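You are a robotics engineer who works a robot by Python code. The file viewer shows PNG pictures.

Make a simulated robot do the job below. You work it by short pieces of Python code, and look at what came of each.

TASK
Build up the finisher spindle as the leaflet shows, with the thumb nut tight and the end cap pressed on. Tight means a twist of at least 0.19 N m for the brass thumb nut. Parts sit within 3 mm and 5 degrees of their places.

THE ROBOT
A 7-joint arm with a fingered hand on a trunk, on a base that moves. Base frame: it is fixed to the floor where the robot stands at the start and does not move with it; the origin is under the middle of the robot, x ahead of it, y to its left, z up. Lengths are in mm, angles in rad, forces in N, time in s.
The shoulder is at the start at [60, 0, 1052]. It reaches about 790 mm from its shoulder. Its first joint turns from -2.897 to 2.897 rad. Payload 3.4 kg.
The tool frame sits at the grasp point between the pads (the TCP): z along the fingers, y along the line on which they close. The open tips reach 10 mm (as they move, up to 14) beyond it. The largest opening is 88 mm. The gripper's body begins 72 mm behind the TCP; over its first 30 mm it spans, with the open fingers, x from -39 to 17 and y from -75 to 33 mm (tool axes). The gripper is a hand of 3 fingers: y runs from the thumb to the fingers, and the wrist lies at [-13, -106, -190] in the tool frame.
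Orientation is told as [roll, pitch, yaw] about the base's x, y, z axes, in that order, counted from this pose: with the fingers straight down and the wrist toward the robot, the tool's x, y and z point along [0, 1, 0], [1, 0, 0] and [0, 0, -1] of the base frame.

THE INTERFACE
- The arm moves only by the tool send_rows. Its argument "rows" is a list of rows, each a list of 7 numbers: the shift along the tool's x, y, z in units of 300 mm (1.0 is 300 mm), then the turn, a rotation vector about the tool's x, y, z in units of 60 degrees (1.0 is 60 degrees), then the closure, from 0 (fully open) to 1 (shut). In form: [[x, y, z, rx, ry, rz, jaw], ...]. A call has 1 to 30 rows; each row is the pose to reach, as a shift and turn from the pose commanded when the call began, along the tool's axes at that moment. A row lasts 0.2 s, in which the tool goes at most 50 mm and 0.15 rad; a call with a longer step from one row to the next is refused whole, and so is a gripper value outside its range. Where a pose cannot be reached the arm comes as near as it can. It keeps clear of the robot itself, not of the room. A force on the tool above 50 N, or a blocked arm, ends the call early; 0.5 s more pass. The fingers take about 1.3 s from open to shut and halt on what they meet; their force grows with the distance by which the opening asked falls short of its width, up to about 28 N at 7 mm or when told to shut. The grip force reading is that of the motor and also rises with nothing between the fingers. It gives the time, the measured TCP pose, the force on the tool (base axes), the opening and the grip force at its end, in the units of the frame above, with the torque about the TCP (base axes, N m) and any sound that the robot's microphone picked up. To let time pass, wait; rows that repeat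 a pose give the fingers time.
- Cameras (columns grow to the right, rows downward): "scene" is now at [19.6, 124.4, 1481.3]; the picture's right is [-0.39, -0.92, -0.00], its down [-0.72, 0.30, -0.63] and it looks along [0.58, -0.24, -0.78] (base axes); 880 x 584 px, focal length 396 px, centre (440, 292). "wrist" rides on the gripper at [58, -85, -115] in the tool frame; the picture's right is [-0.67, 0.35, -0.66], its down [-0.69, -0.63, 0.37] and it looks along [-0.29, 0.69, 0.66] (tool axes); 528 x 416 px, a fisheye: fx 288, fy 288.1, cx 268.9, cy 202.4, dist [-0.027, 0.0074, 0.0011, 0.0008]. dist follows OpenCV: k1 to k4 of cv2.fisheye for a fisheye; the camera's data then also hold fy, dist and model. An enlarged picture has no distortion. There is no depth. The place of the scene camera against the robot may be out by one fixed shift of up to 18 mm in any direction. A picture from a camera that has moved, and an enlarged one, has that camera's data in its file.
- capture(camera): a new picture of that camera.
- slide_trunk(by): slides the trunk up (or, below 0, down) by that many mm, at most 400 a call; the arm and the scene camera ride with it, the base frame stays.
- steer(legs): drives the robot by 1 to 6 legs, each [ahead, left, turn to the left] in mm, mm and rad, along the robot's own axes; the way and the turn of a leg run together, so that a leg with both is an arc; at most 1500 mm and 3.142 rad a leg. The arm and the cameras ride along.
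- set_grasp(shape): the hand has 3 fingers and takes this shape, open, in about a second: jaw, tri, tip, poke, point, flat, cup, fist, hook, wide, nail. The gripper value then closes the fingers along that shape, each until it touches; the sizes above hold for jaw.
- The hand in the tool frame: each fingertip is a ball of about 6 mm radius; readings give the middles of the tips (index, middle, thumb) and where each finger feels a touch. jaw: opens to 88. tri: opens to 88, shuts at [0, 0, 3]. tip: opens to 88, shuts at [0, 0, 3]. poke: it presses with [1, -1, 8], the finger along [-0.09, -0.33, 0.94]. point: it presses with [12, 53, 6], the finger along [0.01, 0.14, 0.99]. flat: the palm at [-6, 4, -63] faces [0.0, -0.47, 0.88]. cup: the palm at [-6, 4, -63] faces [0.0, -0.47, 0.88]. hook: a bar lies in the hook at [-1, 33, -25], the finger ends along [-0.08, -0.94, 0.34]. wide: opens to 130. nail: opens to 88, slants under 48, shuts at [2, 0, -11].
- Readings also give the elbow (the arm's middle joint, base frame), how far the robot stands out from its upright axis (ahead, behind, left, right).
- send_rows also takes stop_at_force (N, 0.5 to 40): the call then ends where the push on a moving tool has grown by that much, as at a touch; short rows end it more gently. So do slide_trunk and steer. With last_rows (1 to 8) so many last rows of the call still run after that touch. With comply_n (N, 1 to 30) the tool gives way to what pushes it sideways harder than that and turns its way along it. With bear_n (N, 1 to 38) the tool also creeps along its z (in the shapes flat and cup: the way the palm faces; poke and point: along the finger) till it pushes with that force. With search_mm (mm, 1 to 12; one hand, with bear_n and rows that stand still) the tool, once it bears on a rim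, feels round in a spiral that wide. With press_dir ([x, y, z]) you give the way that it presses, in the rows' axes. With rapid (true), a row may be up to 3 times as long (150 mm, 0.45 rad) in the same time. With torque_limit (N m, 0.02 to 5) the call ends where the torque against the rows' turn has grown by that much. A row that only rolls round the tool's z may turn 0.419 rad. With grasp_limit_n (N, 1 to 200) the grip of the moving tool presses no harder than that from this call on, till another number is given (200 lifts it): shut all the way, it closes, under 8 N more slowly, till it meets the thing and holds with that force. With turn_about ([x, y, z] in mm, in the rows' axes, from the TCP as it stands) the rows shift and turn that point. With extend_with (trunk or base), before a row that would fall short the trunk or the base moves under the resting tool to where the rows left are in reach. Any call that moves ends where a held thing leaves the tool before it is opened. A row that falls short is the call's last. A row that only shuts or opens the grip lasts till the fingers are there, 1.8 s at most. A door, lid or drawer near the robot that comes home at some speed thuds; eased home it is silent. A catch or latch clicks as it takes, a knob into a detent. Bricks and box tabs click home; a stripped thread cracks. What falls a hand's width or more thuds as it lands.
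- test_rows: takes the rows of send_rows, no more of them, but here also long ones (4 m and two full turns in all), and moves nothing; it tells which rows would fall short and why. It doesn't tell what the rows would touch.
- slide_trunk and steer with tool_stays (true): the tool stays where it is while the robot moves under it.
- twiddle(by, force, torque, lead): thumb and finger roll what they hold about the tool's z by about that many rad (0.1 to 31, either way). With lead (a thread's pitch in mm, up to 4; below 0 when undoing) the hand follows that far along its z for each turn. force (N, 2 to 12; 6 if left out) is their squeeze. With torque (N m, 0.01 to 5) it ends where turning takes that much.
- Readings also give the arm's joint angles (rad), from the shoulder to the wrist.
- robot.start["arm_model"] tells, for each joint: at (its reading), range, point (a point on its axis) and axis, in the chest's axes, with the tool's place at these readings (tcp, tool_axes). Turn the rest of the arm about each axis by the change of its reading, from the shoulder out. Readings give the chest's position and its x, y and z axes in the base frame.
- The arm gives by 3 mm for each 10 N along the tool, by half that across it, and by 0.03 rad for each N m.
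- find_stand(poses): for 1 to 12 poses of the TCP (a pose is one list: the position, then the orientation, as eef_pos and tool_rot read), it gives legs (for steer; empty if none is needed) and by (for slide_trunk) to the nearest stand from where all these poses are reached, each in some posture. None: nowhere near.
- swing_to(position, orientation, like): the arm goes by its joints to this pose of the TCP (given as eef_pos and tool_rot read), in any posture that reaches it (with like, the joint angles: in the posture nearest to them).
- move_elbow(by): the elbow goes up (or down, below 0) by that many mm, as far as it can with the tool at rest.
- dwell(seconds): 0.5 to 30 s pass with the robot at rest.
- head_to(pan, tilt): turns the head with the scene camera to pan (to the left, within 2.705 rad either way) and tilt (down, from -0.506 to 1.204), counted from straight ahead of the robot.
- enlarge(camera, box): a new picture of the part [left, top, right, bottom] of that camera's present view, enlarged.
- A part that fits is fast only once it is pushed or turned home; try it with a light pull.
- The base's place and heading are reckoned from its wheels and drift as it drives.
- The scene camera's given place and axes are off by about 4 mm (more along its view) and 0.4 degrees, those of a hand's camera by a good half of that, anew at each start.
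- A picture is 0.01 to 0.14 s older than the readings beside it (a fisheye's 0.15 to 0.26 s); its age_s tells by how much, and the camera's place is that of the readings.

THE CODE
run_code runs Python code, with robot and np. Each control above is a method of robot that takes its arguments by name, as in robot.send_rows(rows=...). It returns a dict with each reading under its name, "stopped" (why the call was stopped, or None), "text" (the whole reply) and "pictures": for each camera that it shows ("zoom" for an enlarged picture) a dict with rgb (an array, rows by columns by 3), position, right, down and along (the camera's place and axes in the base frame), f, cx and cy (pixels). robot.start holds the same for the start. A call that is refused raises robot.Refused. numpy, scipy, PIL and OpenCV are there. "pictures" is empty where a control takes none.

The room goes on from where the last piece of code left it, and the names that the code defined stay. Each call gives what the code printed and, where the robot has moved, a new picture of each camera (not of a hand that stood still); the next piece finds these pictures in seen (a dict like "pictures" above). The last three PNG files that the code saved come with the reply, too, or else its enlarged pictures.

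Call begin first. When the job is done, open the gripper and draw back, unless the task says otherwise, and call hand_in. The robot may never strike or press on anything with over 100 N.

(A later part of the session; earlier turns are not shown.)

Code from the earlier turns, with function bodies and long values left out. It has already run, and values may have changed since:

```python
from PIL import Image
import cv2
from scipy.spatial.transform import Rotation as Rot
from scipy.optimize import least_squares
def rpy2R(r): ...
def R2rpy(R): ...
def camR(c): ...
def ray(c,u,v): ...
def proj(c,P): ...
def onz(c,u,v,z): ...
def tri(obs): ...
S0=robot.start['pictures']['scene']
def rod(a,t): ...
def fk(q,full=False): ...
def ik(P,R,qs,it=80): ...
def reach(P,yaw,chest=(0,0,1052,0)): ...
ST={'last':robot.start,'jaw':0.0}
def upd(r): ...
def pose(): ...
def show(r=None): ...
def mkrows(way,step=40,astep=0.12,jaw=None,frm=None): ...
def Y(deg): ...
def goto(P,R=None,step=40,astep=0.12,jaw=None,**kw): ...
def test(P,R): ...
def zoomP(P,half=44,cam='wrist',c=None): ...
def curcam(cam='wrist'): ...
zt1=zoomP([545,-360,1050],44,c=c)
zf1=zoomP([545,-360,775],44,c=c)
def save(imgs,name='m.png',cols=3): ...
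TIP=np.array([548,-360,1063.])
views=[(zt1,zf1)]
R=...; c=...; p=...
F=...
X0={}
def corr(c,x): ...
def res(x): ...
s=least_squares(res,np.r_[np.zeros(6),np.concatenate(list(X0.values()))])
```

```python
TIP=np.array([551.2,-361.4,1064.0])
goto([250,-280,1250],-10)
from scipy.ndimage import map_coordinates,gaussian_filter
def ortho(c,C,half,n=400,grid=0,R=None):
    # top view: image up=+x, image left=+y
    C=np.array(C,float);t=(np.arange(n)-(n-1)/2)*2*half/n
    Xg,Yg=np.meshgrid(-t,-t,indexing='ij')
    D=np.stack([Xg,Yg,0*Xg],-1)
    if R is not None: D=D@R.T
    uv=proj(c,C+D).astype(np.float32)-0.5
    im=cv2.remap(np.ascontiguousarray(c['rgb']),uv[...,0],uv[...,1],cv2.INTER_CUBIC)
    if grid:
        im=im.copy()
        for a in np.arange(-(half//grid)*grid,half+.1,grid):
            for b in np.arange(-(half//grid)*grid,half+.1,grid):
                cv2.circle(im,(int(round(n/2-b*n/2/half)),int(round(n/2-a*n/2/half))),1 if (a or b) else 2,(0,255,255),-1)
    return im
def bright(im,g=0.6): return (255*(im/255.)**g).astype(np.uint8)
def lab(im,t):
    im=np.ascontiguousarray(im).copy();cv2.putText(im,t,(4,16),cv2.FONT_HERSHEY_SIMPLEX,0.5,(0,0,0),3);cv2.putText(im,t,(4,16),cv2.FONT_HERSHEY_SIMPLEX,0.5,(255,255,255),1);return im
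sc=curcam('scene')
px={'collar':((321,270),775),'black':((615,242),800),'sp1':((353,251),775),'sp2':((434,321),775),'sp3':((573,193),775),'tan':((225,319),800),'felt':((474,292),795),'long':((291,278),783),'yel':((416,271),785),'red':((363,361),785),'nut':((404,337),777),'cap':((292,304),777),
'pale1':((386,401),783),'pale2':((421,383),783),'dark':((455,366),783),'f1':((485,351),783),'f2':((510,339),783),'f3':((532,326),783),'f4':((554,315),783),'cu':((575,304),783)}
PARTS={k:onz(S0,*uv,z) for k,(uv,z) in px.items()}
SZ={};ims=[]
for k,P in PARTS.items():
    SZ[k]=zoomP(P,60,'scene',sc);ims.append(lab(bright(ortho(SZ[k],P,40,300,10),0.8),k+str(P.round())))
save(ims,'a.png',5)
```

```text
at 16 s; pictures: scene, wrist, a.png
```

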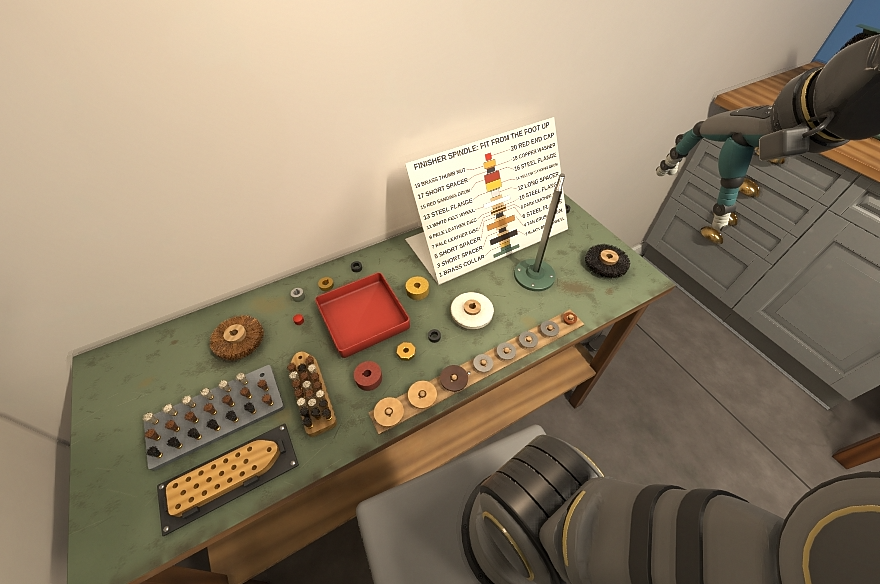

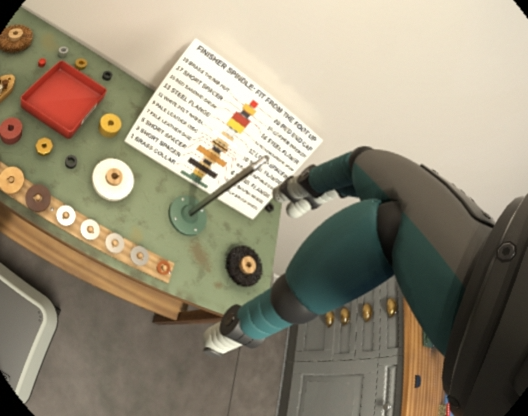

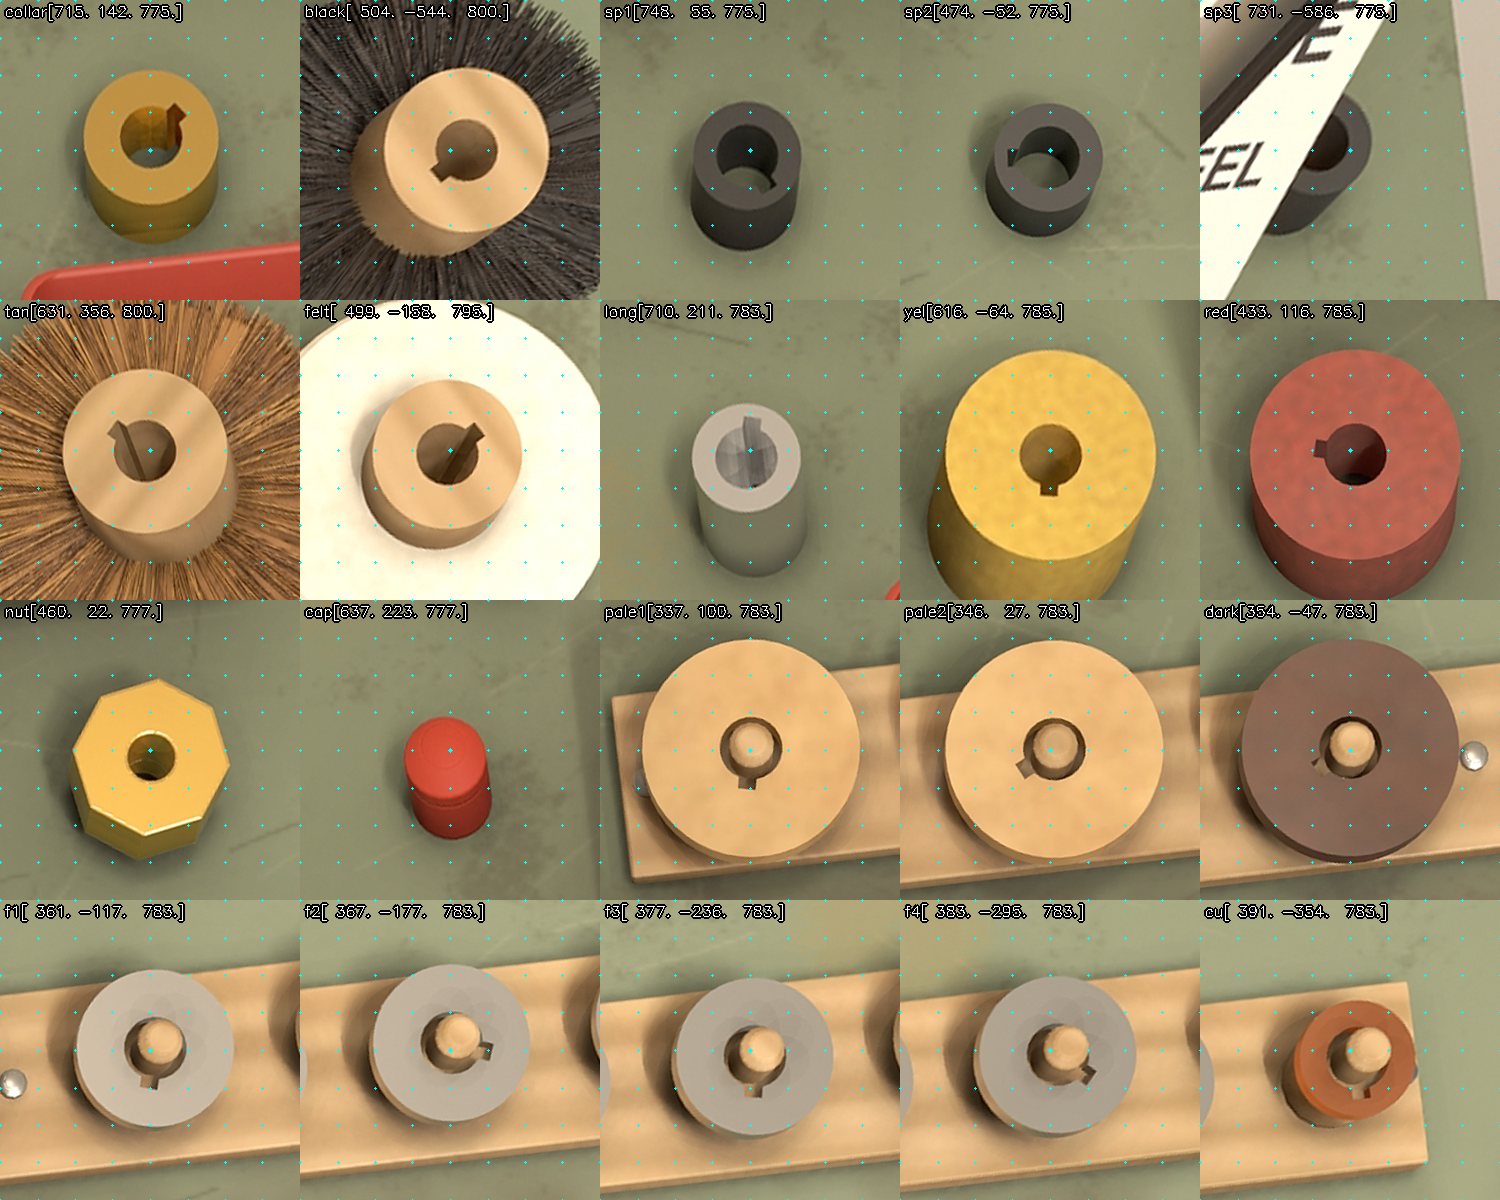

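```python
z=robot.enlarge(camera='scene',box=[400,110,580,290])['pictures']['zoom']
z2=robot.enlarge(camera='scene',box=[450,145,550,265])['pictures']['zoom']
Image.fromarray(z['rgb']).save('a.png')
```

```text
at 16 s; pictures: a.png
```

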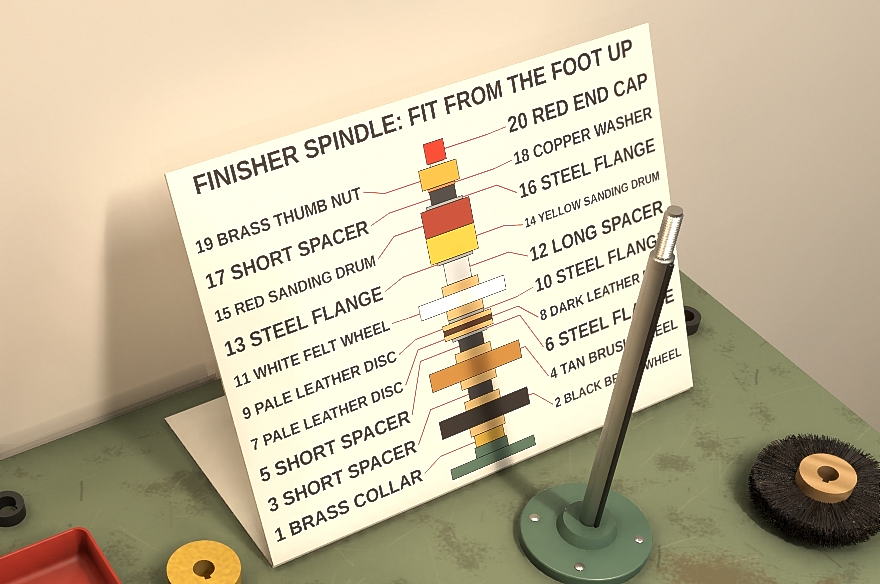

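```python
BL=onz(z,274,566,760);BR=onz(z,693,385,760)
ex=(BR-BL)/np.linalg.norm(BR-BL)
def onplane(c,u,v,P,n):
    d=ray(c,u,v);return c['position']+d*((P-c['position'])@n)/(d@n)
TL=onplane(z,165,174,BL,ex);TR=onplane(z,648,23,BR,ex);print(BL,BR,TL,TR)
ey=(TL-BL)/np.linalg.norm(TL-BL);Hh=np.linalg.norm(TL-BL);Ww=np.linalg.norm(BR-BL);print(Hh,Ww)
a=np.arange(-70,70,0.25);b=np.arange(290,0,-0.25)
G=(BL+BR)/2+a[None,:,None]*ex+b[:,None,None]*ey
uv=proj(z2,G).astype(np.float32)-.5
im=cv2.remap(z2['rgb'],uv[...,0],uv[...,1],cv2.INTER_CUBIC)
Image.fromarray(im).save('a.png')
col=im[:,278:283].mean(1);g=np.abs(np.diff(col,axis=0)).sum(1)
lum=col.sum(1)
from scipy.signal import find_peaks
print(find_peaks(g,height=25,distance=7)[0])
```

```text
[ 615.63 -121.85  760.  ] [ 664.86 -543.19  760.  ] [ 766.45 -104.23 1021.93] [ 815.47 -525.59 1020.96]
302.7595645798537 424.19879571937685
[   9   89  151  158  221  230  270  277  361  439  451  516  549  593  623  636  650  669  683  694  736  765  827  855  898  926  987 1016 1057
 1096 1132]
at 16 s; pictures: a.png
```

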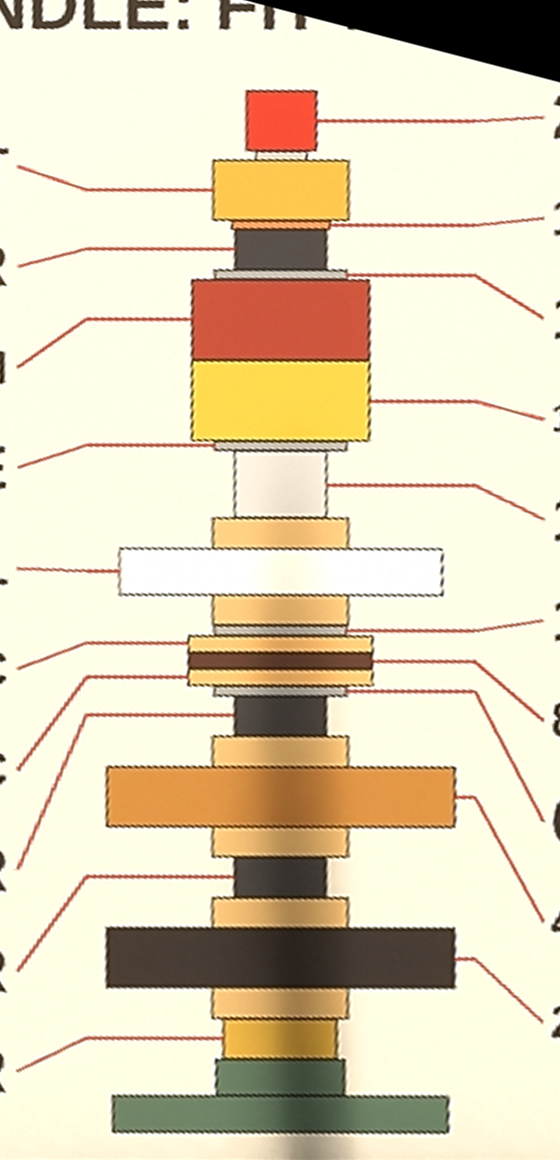

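```python
for zz in (250,300,350,400,450): print(zz,onz(S0,355,503,zz),onz(S0,541,423,zz))
wc=curcam()
a=robot.enlarge(camera='wrist',box=[0,200,260,416])['pictures']['zoom']
b=robot.enlarge(camera='scene',box=[440,280,700,460])['pictures']['zoom']
save([bright(a['rgb']),bright(b['rgb'])],'a.png')
```

```text
250 [327.1  253.07 250.  ] [ 321.42 -346.5   250.  ]
300 [314.62 247.84 300.  ] [ 309.16 -327.38  300.  ]
350 [302.13 242.62 350.  ] [ 296.91 -308.25  350.  ]
400 [289.64 237.39 400.  ] [ 284.65 -289.13  400.  ]
450 [277.16 232.17 450.  ] [ 272.4  -270.01  450.  ]
at 16 s; pictures: a.png
```

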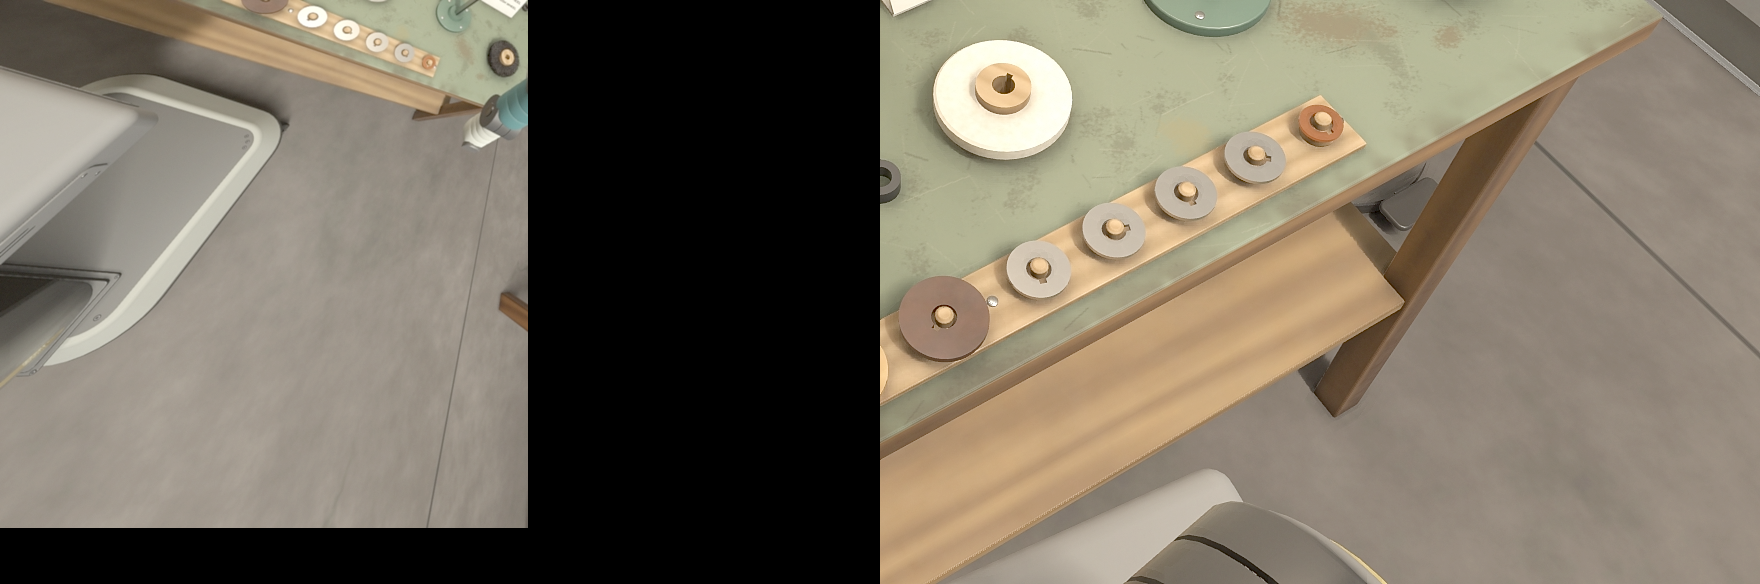

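```python
print('plate',tri([(a,156,115),(b,342,470)]))
print('shelf corner',tri([(a,440,112),(b,522,302)]))
print('leg foot',tri([(a,412,119),(b,456,416)]),onz(b,456,416,0))
for zz in (100,150,200,250):print(zz,onz(a,277,118,zz),onz(a,150,75,zz))
print(onz(b,780,17,760),onz(b,0,440,760))
```

```text
plate (array([ 166.89, -105.15,  923.45]), [0.12682143957632072, 0.1268214395763011])
shelf corner (array([ 418.48, -642.25,  244.95]), [2.8073056140676456, 2.8073056140677943])
leg foot (array([ 393.93, -616.1 ,    5.13]), [1.0010346537724157, 1.0010346537724044]) [ 394.27 -619.      0.  ]
100 [ 227.98 -158.9   100.  ] [228.79 169.9  100.  ]
150 [ 225.96 -160.78  150.  ] [226.74 155.01 150.  ]
200 [ 223.94 -162.65  200.  ] [224.69 140.11 200.  ]
250 [ 221.93 -164.53  250.  ] [222.64 125.22 250.  ]
[ 382.33 -671.86  760.  ] [303.98  17.55 760.  ]
at 16 s; pictures: none, as the robot has not moved
```

```python
def jaw(j,n=1,**kw):
    ST['jaw']=j
    return upd(robot.send_rows(rows=[[0,0,0,0,0,0,j]]*n,**kw))
JT=[]
for j in (0.15,0.3,0.45,0.55,0.65,0.75,0.85):
    r=jaw(j,2);print(j,r['width'],r['grasp_force'],r['fingertips'],r['eef_pos']);JT.append((j,r['width'],r['fingertips']))
r=jaw(0.62,2)
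print(r['text'])
c=curcam();p,R=pose()
z=zoomP(p,70,c=c);im=z['rgb'].copy()
for f in r['fingertips']:
    u,v=proj(z,p+R@np.array(f));cv2.circle(im,(int(u),int(v)),3,(255,0,0),-1)
    d=np.linalg.norm(p+R@np.array(f)-z['position']);cv2.circle(im,(int(u),int(v)),int(6*z['f']/d),(255,0,0),1)
save([im],'a.png')
```

```text
0.15 73.8 0.1 [[5.3, 43.7, 3.2], [-9.5, 42.3, 2.8], [0.0, -44.0, 1.4]] [251.7, -278.7, 1251.1]
0.3 61.2 0.0 [[4.5, 35.5, 3.4], [-8.5, 35.9, 3.7], [-0.6, -36.3, 3.2]] [251.9, -278.1, 1250.9]
0.45 47.6 0.0 [[5.7, 29.6, 2.8], [-9.2, 30.1, 2.4], [0.5, -30.1, 3.6]] [251.9, -278.1, 1250.9]
0.55 33.7 0.1 [[4.6, 21.2, 2.6], [-8.5, 24.2, 3.7], [-0.2, -19.7, 1.9]] [251.9, -278.1, 1250.9]
0.65 28.9 0.0 [[4.6, 21.2, 2.6], [-9.2, 22.5, 3.9], [-0.3, -19.7, 2.0]] [251.9, -278.1, 1250.9]
0.75 20.0 0.2 [[4.6, 15.2, 3.2], [-8.5, 15.5, 3.5], [-0.3, -14.0, 1.9]] [251.9, -278.1, 1250.9]
0.85 11.7 0.1 [[4.5, 10.6, 3.2], [-9.0, 11.6, 4.1], [-0.9, -12.1, 1.3]] [251.9, -278.1, 1250.9]
time: 24.7
eef_pos: [251.9, -278.1, 1250.9]
tool_rot: [-0.002, -0.002, -0.175]
contact_force: [0.2, 0.4, -0.3]
mean force: [-0.03, 0.19, 0.01]
torque: [0.0, -0.01, 0.03]
width: 32.8
grasp_force: 0.1
shape: jaw
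fingertips: [[5.4, 23.1, 3.6], [-9.0, 22.3, 3.3], [-0.1, -22.8, 3.2]]
joint angles: [-0.246, -0.567, -0.967, 1.635, -0.119, 1.283, -0.6]
elbow: [-53.2, -59.2, 1331.5]
joints allow a turn about the tool's z of: [2.618, -1.222]
trunk travel left (down, up): [-575.0, 15.0]
robot x, y, heading: [2.2, 0.3, 0.0]
stands out: [304.0, 245.0, 239.0, 330.0]
chest position: [-1.5, 0.9, 1101.7]
chest axes: [[1.0, 0.0, 0.001], [0.0, 1.0, -0.0001], [-0.001, 0.0001, 1.0]]
head pan, tilt: [-0.396, 0.895]
at 25 s; pictures: scene, wrist, a.png
```

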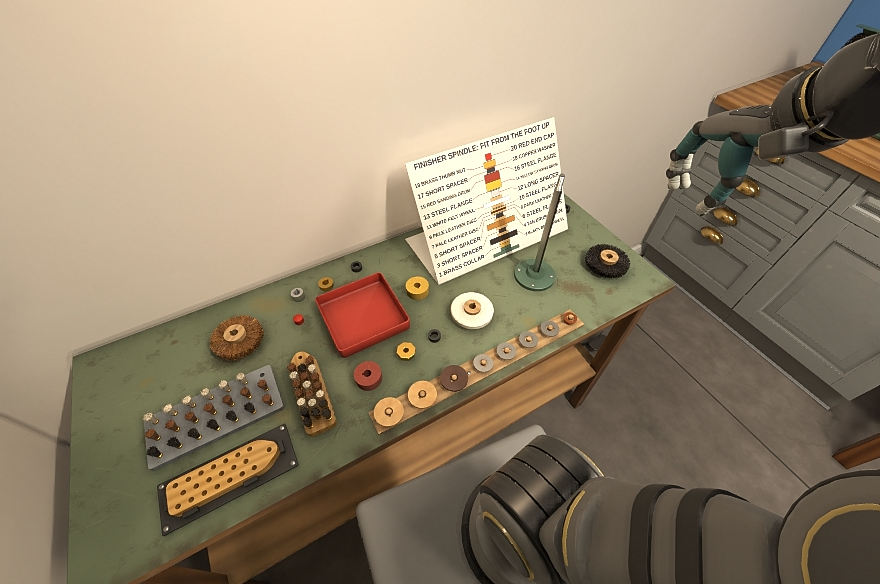

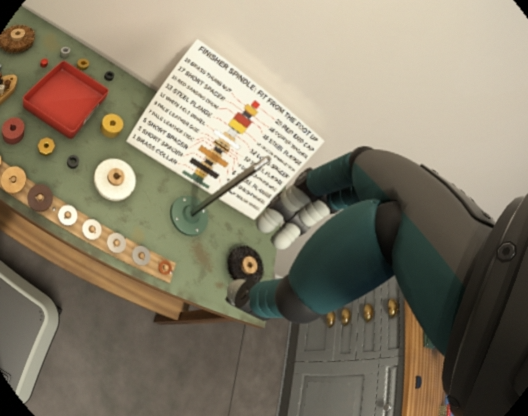

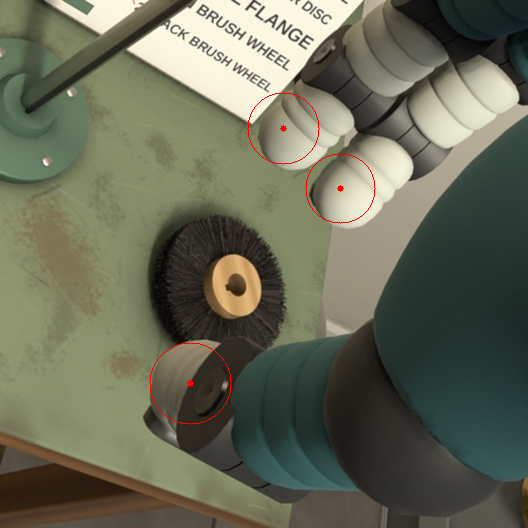

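```python
HD=0.115
def base(): return np.array(ST['last']['robot x, y, heading'],float)
def drive(y,dx=0,h=HD):
    x=48-0.1137*y+dx;b=base();legs=[]
    hh=b[2]
    if abs(h-hh)>0.02: legs.append([0,0,float(h-hh)]);hh=h
    d=rod(np.array([0,0,1.]),-hh)@np.array([x-b[0],y-b[1],0])
    legs.append([float(d[0]),float(d[1]),0])
    r=upd(robot.steer(legs=legs));print('base',r['robot x, y, heading'],'tcp',r['eef_pos']);return r
def seg_d(a,b,c,d):
    t=np.linspace(0,1,25)[:,None];return np.linalg.norm((a+(b-a)*t)[:,None]-(c+(d-c)*t)[None],axis=-1).min()
def links(r=None):
    r=r or ST['last'];p,R,js,ax=fk(np.array(r['joint angles']),True)
    A=np.array(r['chest axes']).T;return (A@np.vstack([js,p]).T).T+np.array(r['chest position'])
def clear():
    L=links();return [round(seg_d(L[i],L[j],TIP,TIP-[0,0,300])) for i,j in ((1,3),(3,5),(5,6),(6,7))]
jaw(0.25,1)
drive(50)
print(test([500,50,1150],20))
goto([500,50,1150],20);print(clear())
print(test([690,130,870],25))
```

```text
base [45.3, 51.8, 0.114] tcp [323.2, -197.5, 1250.0]
every row is in reach
fingertips at the last pose, as now bent (base frame): [[535.0, 67.0, 1146.0], [540.0, 54.0, 1146.0], [462.0, 35.0, 1146.0]]
[615, 479, 450, 424]
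every row is in reach
fingertips at the last pose, as now bent (base frame): [[725.0, 150.0, 869.0], [731.0, 137.0, 869.0], [656.0, 112.0, 868.0]]
at 30 s; pictures: scene, wrist
```

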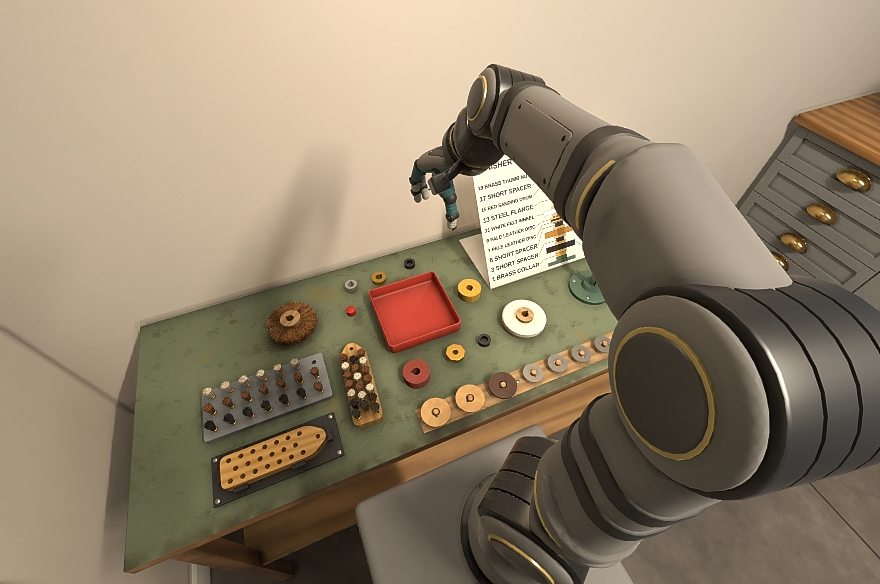

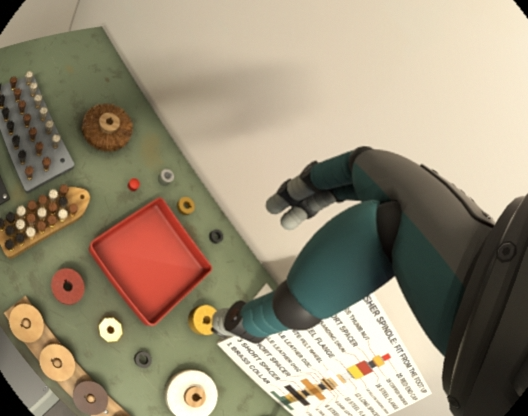

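```python
from scipy.optimize import minimize
def prep(c,s=1.0):
    if '_f' not in c: c['_f']=cv2.GaussianBlur(np.sqrt(c['rgb'].astype(np.float32)/255)*255,(0,0),s)
    return c['_f']
def samp(c,P):
    uv=proj(c,P)-0.5;sh=uv.shape[:-1];uv=uv.reshape(-1,2);f=prep(c)
    o=np.stack([map_coordinates(f[...,k],[uv[:,1],uv[:,0]],order=1,mode='nearest') for k in range(3)],-1)
    return o.reshape(*sh,3)
def edge(c,P,N,d=0.25,cap=25):
    g=np.linalg.norm(samp(c,P+N*d)-samp(c,P-N*d),axis=-1);return cap*np.tanh(g/cap)
ANG=np.linspace(0,2*np.pi,90,endpoint=False);U=np.stack([np.cos(ANG),np.sin(ANG),0*ANG],-1)
def cscore(c,C,rs,d=0.25,Rm=None):
    C=np.asarray(C,float);Uu=U if Rm is None else U@Rm.T
    return sum(edge(c,C[...,None,:]+r*Uu,Uu,d).mean(-1) for r in rs)/len(rs)
def kscore(c,C,a,w=4.7,ro=11.0,ri=8.6,d=0.25,Rm=None):
    a=np.radians(np.atleast_1d(a))[:,None,None];e=np.concatenate([np.cos(a),np.sin(a),0*a],-1);n=np.concatenate([-np.sin(a),np.cos(a),0*a],-1)
    if Rm is not None: e=e@Rm.T;n=n@Rm.T
    t=np.linspace(ri,ro-0.3,8)[None,:,None];s=np.linspace(-w/2+.4,w/2-.4,8)[None,:,None]
    return (edge(c,C+e*t+n*w/2,n,d).mean(-1)+edge(c,C+e*t-n*w/2,n,d).mean(-1)+0.7*edge(c,C+e*ro+n*s,e,d).mean(-1))/2.7
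def fitring(c,C,rs,rng=8,scales=(0.97,1,1.03),free=True):
    C=np.array(C,float);t=np.arange(-rng,rng+.01,0.6);G=C+np.stack(list(np.meshgrid(t,t,indexing='ij'))+[np.zeros((len(t),len(t)))],-1)
    best=(-1,)
    for s in scales:
        S=cscore(c,G,[r*s for r in rs],0.5);i=np.unravel_index(S.argmax(),S.shape)
        if S[i]>best[0]:best=(S[i],G[i],s)
    x0=np.r_[best[1][:2],best[2]*20]
    f=lambda x:-cscore(c,[x[0],x[1],C[2]],[r*x[2]/20 for r in rs],0.25)
    o=minimize(f,x0,method='Nelder-Mead',options={'initial_simplex':x0+np.vstack([np.zeros(3),np.eye(3)*0.3]),'xatol':0.01,'fatol':0.001})
    return np.r_[o.x[:2],C[2]],o.x[2]/20,-o.fun
def fitkey(c,C,s=1,a0=None,rng=25,Rm=None):
    a=np.arange(0,360,0.5) if a0 is None else a0+np.arange(-rng,rng,0.5)
    S=kscore(c,C,a,w=KW*s,ro=KR*s,ri=8.6*s,Rm=Rm);return a[S.argmax()],S.max()
KW,KR,BORE=4.7,11.0,8.3
def draw(c,C,half,rs=(),key=None,n=500,g=0.7,txt='',s=1):
    im=bright(ortho(c,C,half,n),g).copy();k=n/2/half
    P=lambda x,y:(int(round((n/2-.5-y*k)*16)),int(round((n/2-.5-x*k)*16)))
    for r in rs:
        for a in ANG[::2]: cv2.circle(im,P(r*s*np.cos(a),r*s*np.sin(a)),14,(0,255,255),-1,cv2.LINE_AA,4)
    if key is not None:
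        e=np.array([np.cos(np.radians(key)),np.sin(np.radians(key))]);nn=np.array([-e[1],e[0]])
        for t in (8.3,9.6,KR):
            for sg in (-1,1): cv2.circle(im,P(*((e*t+sg*nn*KW/2)*s)),16,(255,0,0),-1,cv2.LINE_AA,4)
    cv2.circle(im,P(0,0),24,(0,255,255),-1,cv2.LINE_AA,4)
    return lab(im,txt)
def radprof(c,C,r0,r1):
    rr=np.arange(r0,r1,0.05);S=np.array([cscore(c,C,[r],0.15) for r in rr]);pk=find_peaks(S,prominence=1.5)[0];return [(round(rr[i],2),round(S[i],1)) for i in pk]
obs=[];ims=[]
for P,yw in [([660,120,870],25),([715,140,825],25)]:
    goto(P,yw);show();c=curcam();z=zoomP([718,142,773],44,c=c)
    C,s,sc_=fitring(z,[718,142,773],[BORE,17.8],12);k,ks=fitkey(z,C,s);print(C,s,sc_,k,ks,radprof(z,C,6,20))
    obs.append((z,*proj(z,C)));ims.append(draw(z,C,30,[BORE,17.8],k,s=s))
print(tri(obs));save(ims,'a.png')
```

```text
t 33.1 pos [660.2, 122.5, 869.7] rot [ 0.06 -0.06 25.1 ] F [0.2, -0.4, -0.6] T [0.0, 0.02, 0.0] w 65.9 g 0.1
[729.08 135.47 773.  ] 1.0174179951232052 23.24898910522461 313.5 24.975733 [(np.float64(8.4), np.float32(21.9)), (np.float64(18.1), np.float32(20.8))]
goto off by 3.4 | time: 34.2
eef_pos: [715.0, 136.7, 825.8]
tool_rot: [-0.004, -0.001, 0.44]
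contact_force: [-0.3, -0.2, -0.2]
torque: [-0.01, 0.0, 0.02]
width: 65.9
grasp_force: 0.1
shape: jaw
fingertips: [[4.6, 39.8, 3.0], [-8.3, 39.3, 2.8], [0.3, -40.3, 2.4]]
joint angles: [-0.192, 1.234, -0.494, 1.03, 1.279, 0.57
t 34.2 pos [715.0, 136.7, 825.8] rot [-0.23 -0.06 25.21] F [-0.3, -0.2, -0.2] T [-0.01, 0.0, 0.02] w 65.9 g 0.1
[728.77 137.37 773.  ] 1.0057057343715736 23.840816497802734 314.0 24.990519 [(np.float64(6.6), np.float32(6.5)), (np.float64(8.3), np.float32(22.9)), (np.float64(17.9), np.float32(22.9))]
(array([736.46, 135.78, 763.  ]), [0.6842608687783465, 0.6842608687784132])
at 34 s; pictures: scene, wrist, a.png
```

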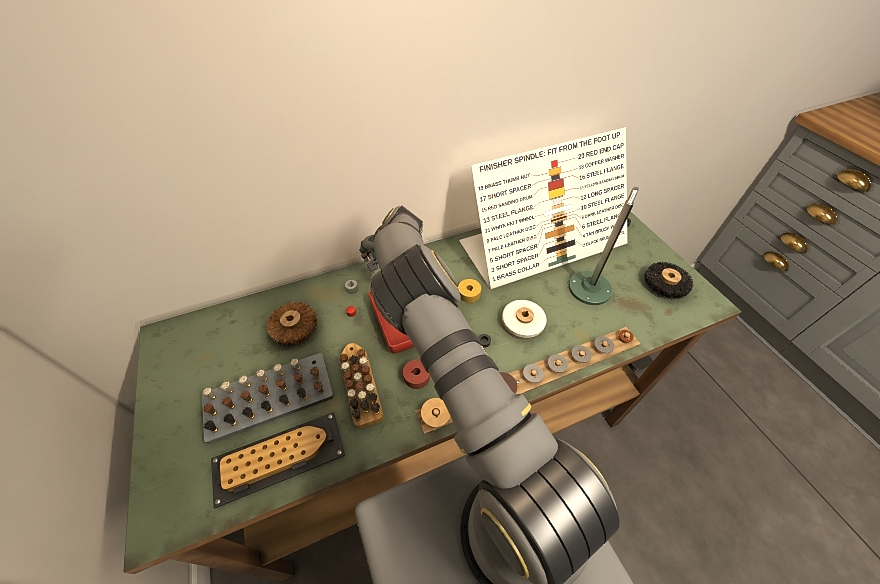

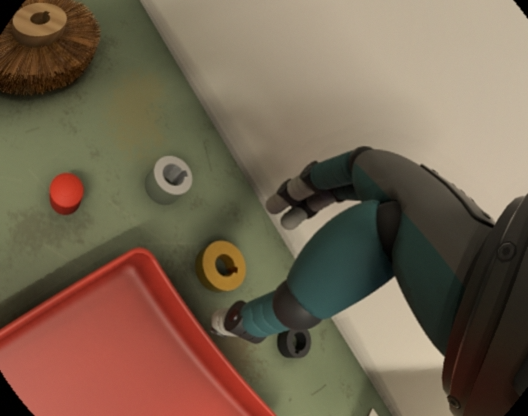

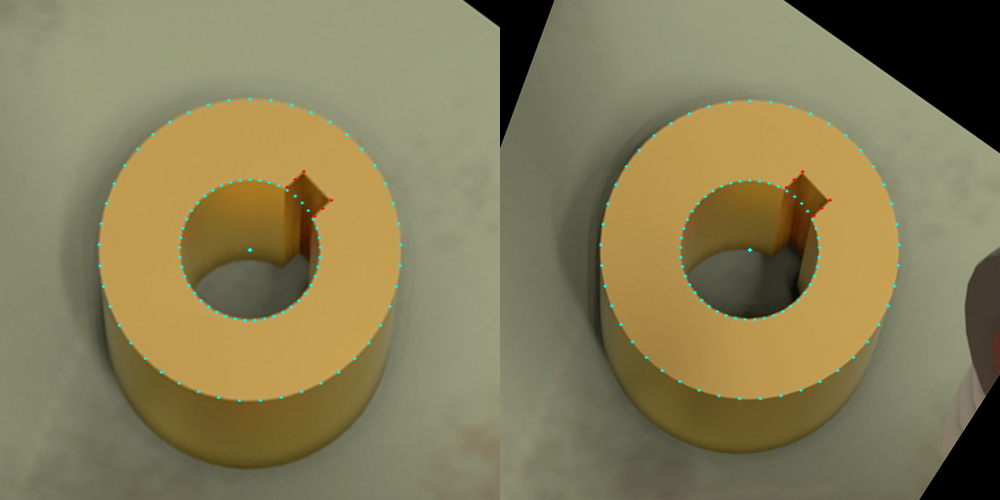

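```python
c1=seen['wrist']
goto([690,150,830],-15);c=curcam();z=zoomP([731,137,770],44,c=c)
C,s,sc_=fitring(z,[730,137,773],[BORE,17.8],12);k,ks=fitkey(z,C,s);print(C,s,sc_,k,ks)
obs.append((z,*proj(z,C)));print(tri(obs))
for zz in (780,790):print([onz(c1,*p,zz) for p in [(153,255),(185,298),(240,375)]])
print([onz(c1,*p,757) for p in [(150,20),(250,185),(370,390)]])
```

```text
goto off by 3.7 | time: 36.1
eef_pos: [692.9, 151.3, 831.9]
tool_rot: [0.002, -0.001, -0.266]
contact_force: [0.3, -1.0, -0.1]
torque: [0.0, 0.0, 0.01]
width: 65.9
grasp_force: 0.0
shape: jaw
fingertips: [[4.6, 39.8, 3.0], [-8.3, 39.3, 2.8], [0.3, -40.3, 2.4]]
joint angles: [-0.646, 1.316, -0.946, 1.239, 1.098, 0.454
[729.38 135.51 773.  ] 1.0321184881872305 23.557851791381836 313.0 24.942158
(array([728.56, 136.32, 773.74]), [0.8414160495532224, 1.1430159505801156, 0.4368488017608538])
[array([680.02, 164.82, 780.  ]), array([685.81, 133.58, 780.  ]), array([690.56,  70.9 , 780.  ])]
[array([675.74, 164.26, 790.  ]), array([681.17, 134.99, 790.  ]), array([685.62,  76.27, 790.  ])]
[array([778.87, 407.38, 757.  ]), array([805.69, 187.64, 757.  ]), array([827.22, -87.78, 757.  ])]
at 36 s; pictures: scene, wrist, 103_zoom.png
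```

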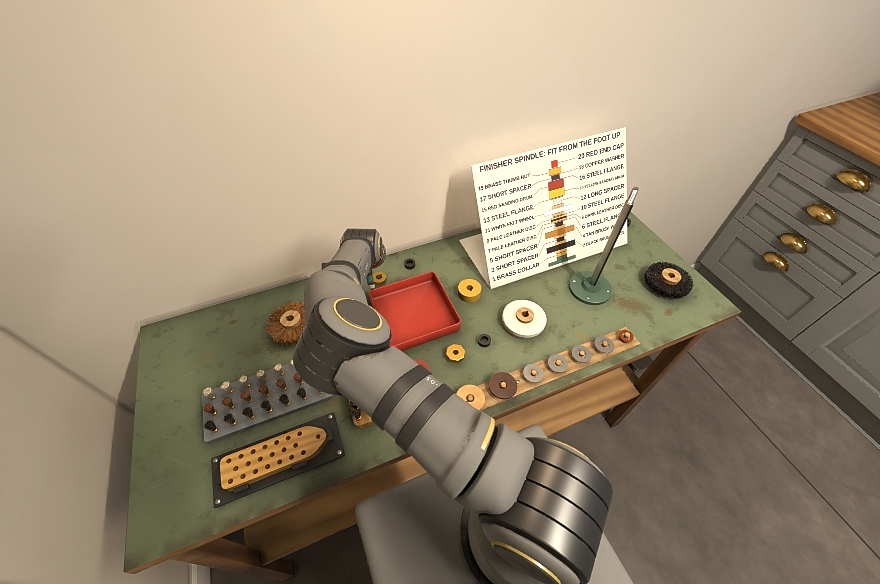

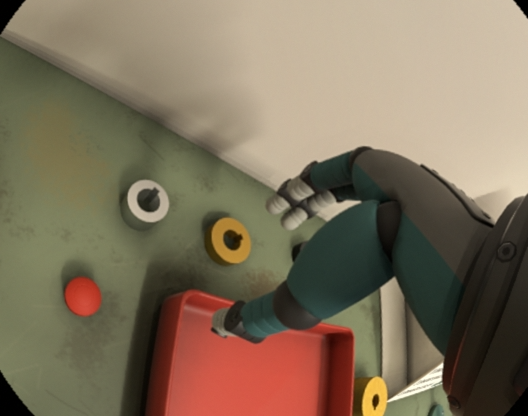

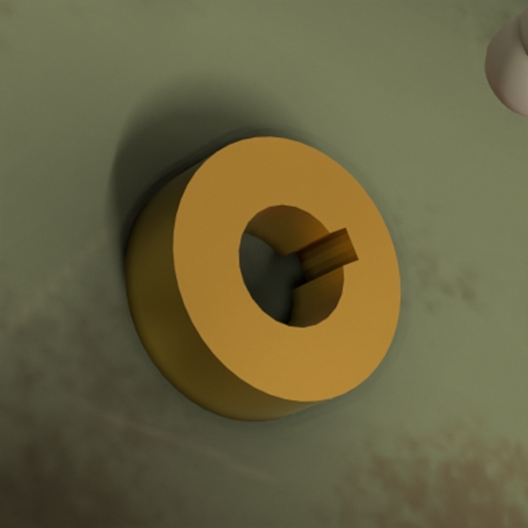

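```python
ST['cmd']=pose();ST['n']=1
def cmd(): return ST['cmd'][0].copy(),ST['cmd'][1].copy()
def reset(): ST['cmd']=pose();ST['n']=1
def send(rows,**kw):
    p0,Ra=cmd();r=upd(robot.send_rows(rows=rows,**kw));l=np.array(rows[-1]);ST['jaw']=float(l[6])
    pp=p0+Ra@l[:3]*300;Rp=Ra@Rot.from_rotvec(l[3:6]*np.pi/3).as_matrix();pm,Rm=pose()
    dr=Rot.from_matrix(Rm@Rp.T).as_rotvec()
    if r['stopped'] or any(k in kw for k in('bear_n','comply_n','turn_about')) or np.linalg.norm(pm-pp)>6 or np.linalg.norm(dr)>0.03:
        if not r['stopped'] and np.linalg.norm(pm-pp)>6 and not any(k in kw for k in('bear_n','comply_n','turn_about')): print('OFF',pm-pp,r['text'][:200])
        reset()
    elif np.abs(l[:6]).max()>0:
        ST['n']+=1;K=max(1/ST['n'],0.2) if np.linalg.norm(pp-p0)>1 else 0.1
        if np.linalg.norm(r['contact_force'])>3:K=0
        ST['cmd']=(pp+K*(pm-pp),Rot.from_rotvec(K*dr).as_matrix()@Rp)
    return r
def goto(P,R=None,step=40,astep=0.12,jaw=None,**kw):
    if R is None:R=cmd()[1]
    if np.isscalar(R):R=Y(R)
    if jaw is not None: ST['jaw']=jaw
    for k in range(6):
        rows=mkrows([(P,R)],step,astep,frm=cmd())
        r=send(rows[:30],**kw)
        if len(rows)<=30 or r['stopped']:break
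    return r
def rel(d=(0,0,0),dyaw=0,**kw):
    p,R=cmd();return goto(p+np.array(d,float),rod(np.array([0,0,1.]),np.radians(dyaw))@R,**kw)
def jaw(j,n=1,**kw): return send([[0,0,0,0,0,0,float(j)]]*n,**kw)
def jw(w): return float(np.clip(1-(w+1)/88,0,1))
_drive=drive
def drive(y,dx=0,h=HD):
    r=_drive(y,dx,h);reset();return r
def trunk(zc):
    r=upd(robot.slide_trunk(by=float(zc-ST['last']['chest position'][2])));reset();return r
def test(P,R):
    if np.isscalar(R):R=Y(R)
    return robot.test_rows(rows=mkrows([(P,R)],step=100,astep=0.3,frm=cmd()))['text']
def tcpfor(C,yw,off=(-1,0,3)):
    R=Y(yw) if np.isscalar(yw) else yw
    return np.array(C,float)-R@np.array(off)
C=np.array([729,136.3,773])
print(test(tcpfor(C-[0,0,8],25),25))
goto(tcpfor(C+[0,0,40],25),25,jaw=jw(52));goto(tcpfor(C+[0,0,12],25),25);show()
c=curcam();z=zoomP(C,50,c=c)
C1,s,sc_=fitring(z,C,[BORE,17.8],6);print(C1,s,sc_,cmd()[0],ST['last']['fingertips'])
```

```text
every row is in reach
fingertips at the last pose, as now bent (base frame): [[761.0, 157.0, 764.0], [767.0, 144.0, 764.0], [691.0, 119.0, 764.0]]
t 38.7 pos [727.7, 134.6, 787.8] rot [ 0.23  0.06 24.98] F [0.8, 0.7, 0.4] T [-0.01, 0.01, 0.01] w 52.9 g 0.1
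[729.87 136.03 773.  ] 1.0113365435672281 23.11206817626953 [728.28 136.34 787.93] [[4.5, 32.2, 3.3], [-8.7, 32.6, 3.0], [0.6, -33.0, 3.1]]
at 39 s; pictures: scene, wrist, 109_zoom.png
```

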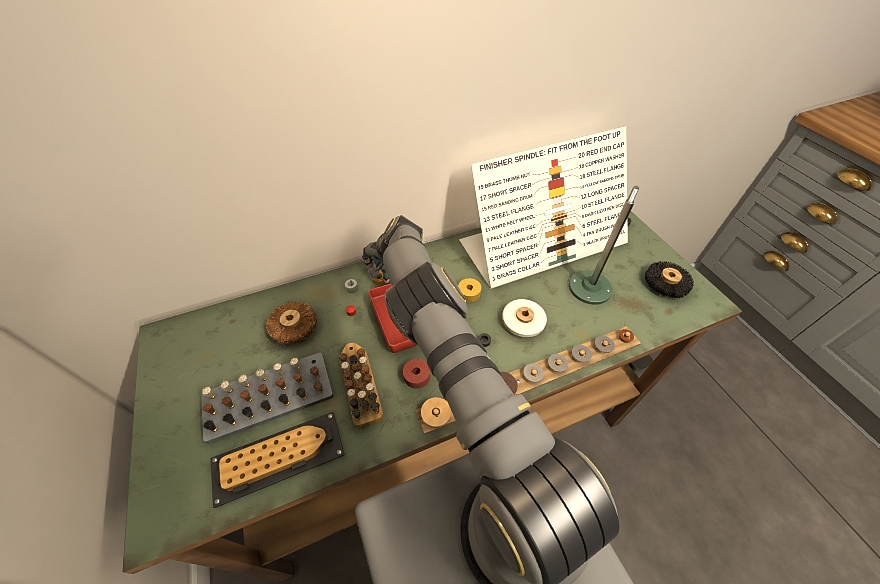

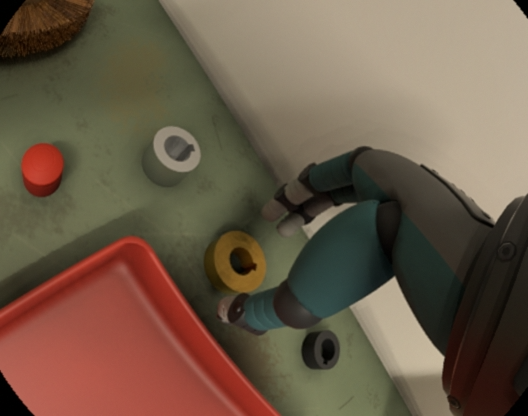

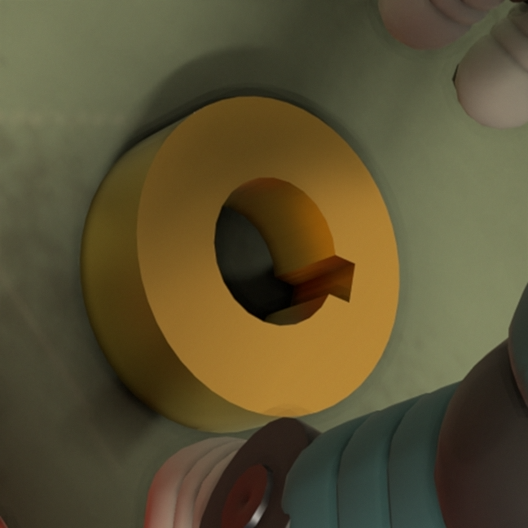

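```python
p,R=cmd()
r=goto(p+[1,0,-24],R,step=3,stop_at_force=2.5);print(r['text'])
```

```text
STOPPED: stopped in row 9: the force on the tool changed by as much as was asked; the commanded pose now lies on the row's line, as far along as the tool got
time: 41.1
eef_pos: [728.6, 137.4, 769.2]
tool_rot: [0.004, 0.0, 0.436]
contact_force: [-0.1, -0.7, 1.0]
torque: [-0.01, -0.05, -0.01]
width: 53.2
grasp_force: 0.1
shape: jaw
fingertips: [[4.5, 32.2, 3.3], [-8.7, 32.6, 3.0], [0.6, -33.0, 3.1]]
joint angles: [-0.112, 1.461, -0.457, 0.745, 1.211, 0.557, -1.061]
elbow: [357.7, 103.1, 1098.6]
joints allow a turn about the tool's z of: [1.047, -0.175]
trunk travel left (down, up): [-574.0, 16.0]
robot x, y, heading: [45.2, 51.8, 0.114]
stands out: [755.0, 262.0, 266.0, 280.0]
chest position: [40.3, 49.6, 1099.2]
chest axes: [[0.9935, 0.1142, -0.0002], [-0.1142, 0.9935, -0.0005], [0.0001, 0.0005, 1.0]]
head pan, tilt: [-0.396, 0.895]
stopped in row 9: the force on the tool changed by as much as was asked; the commanded pose now lies on the row's line, as far along as the tool got
at 41 s; pictures: scene, wrist
```

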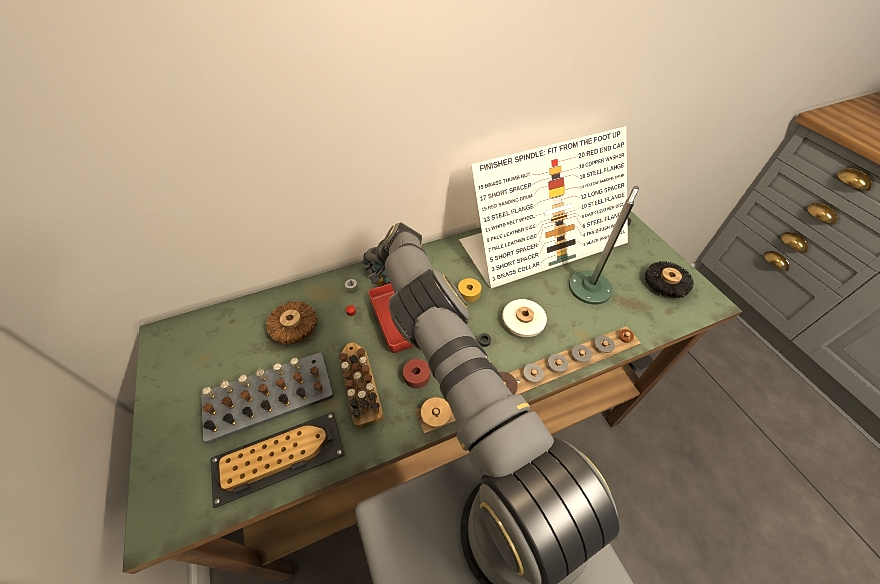

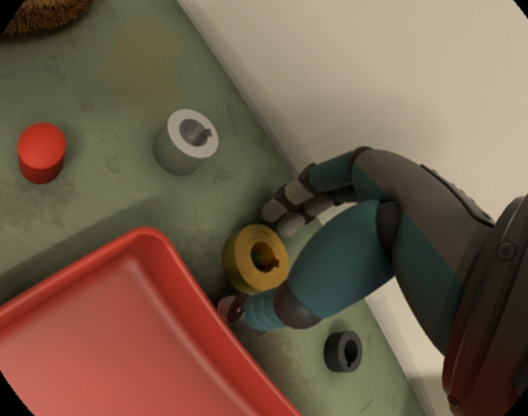

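```python
TZ=760
rel([0,0,1.0])
r=jaw(1,1,grasp_limit_n=15);r=jaw(1,2);print(r['text'])
rel([0,0,40],step=10);show()
c=curcam();p,R=pose();z=zoomP(p,50,c=c)
C1,s,sc_=fitring(z,p+[0,0,2],[BORE,17.9],6);k,ks=fitkey(z,C1,s);print(R.T@(C1-p),s,sc_,k,ks)
save([z['rgb'],draw(z,C1,30,[BORE,17.9],k,s=s)],'a.png')
```

```text
time: 44.6
eef_pos: [728.6, 137.6, 769.2]
tool_rot: [0.004, 0.0, 0.436]
contact_force: [0.0, -0.3, 0.5]
mean force: [-0.09, 0.08, 0.23]
torque: [-0.01, -0.03, 0.01]
width: 29.0
grasp_force: 14.6
shape: jaw
fingertips: [[6.4, 19.1, 2.4], [-9.4, 19.0, 3.2], [0.0, -22.4, 1.3]]
touch: [[4.6, 16.0, 2.8], [-8.0, 15.5, 2.6], [-0.3, -19.2, 1.4]]
joint angles: [-0.112, 1.463, -0.459, 0.745, 1.21, 0.557, -1.061]
elbow: [357.7, 103.1, 1098.6]
joints allow a turn about the tool's z of: [1.047, -0.175]
trunk travel left (down, up): [-574.0, 16.0]
robot x, y, heading: [45.2, 51.8, 0.114]
stands out: [748.0, 262.0, 266.0, 280.0]
chest position: [40.4, 49.7, 1099.3]
chest axes: [[0.9935, 0.1142, -0.0003], [-0.1142, 0.9935, -0.0005], [0.0002, 0.0006, 1.0]]
head pan, tilt: [-0.396, 0.895]
t 46.1 pos [729.0, 137.6, 810.3] rot [ 0.23  0.   24.98] F [0.4, 0.2, -0.4] T [0.01, 0.01, 0.01] w 28.9 g 14.8
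[-2.73 -0.89 -2.01] 1.0206841180733528 17.6126766204834 315.0 24.986826
at 46 s; pictures: scene, wrist, a.png
```

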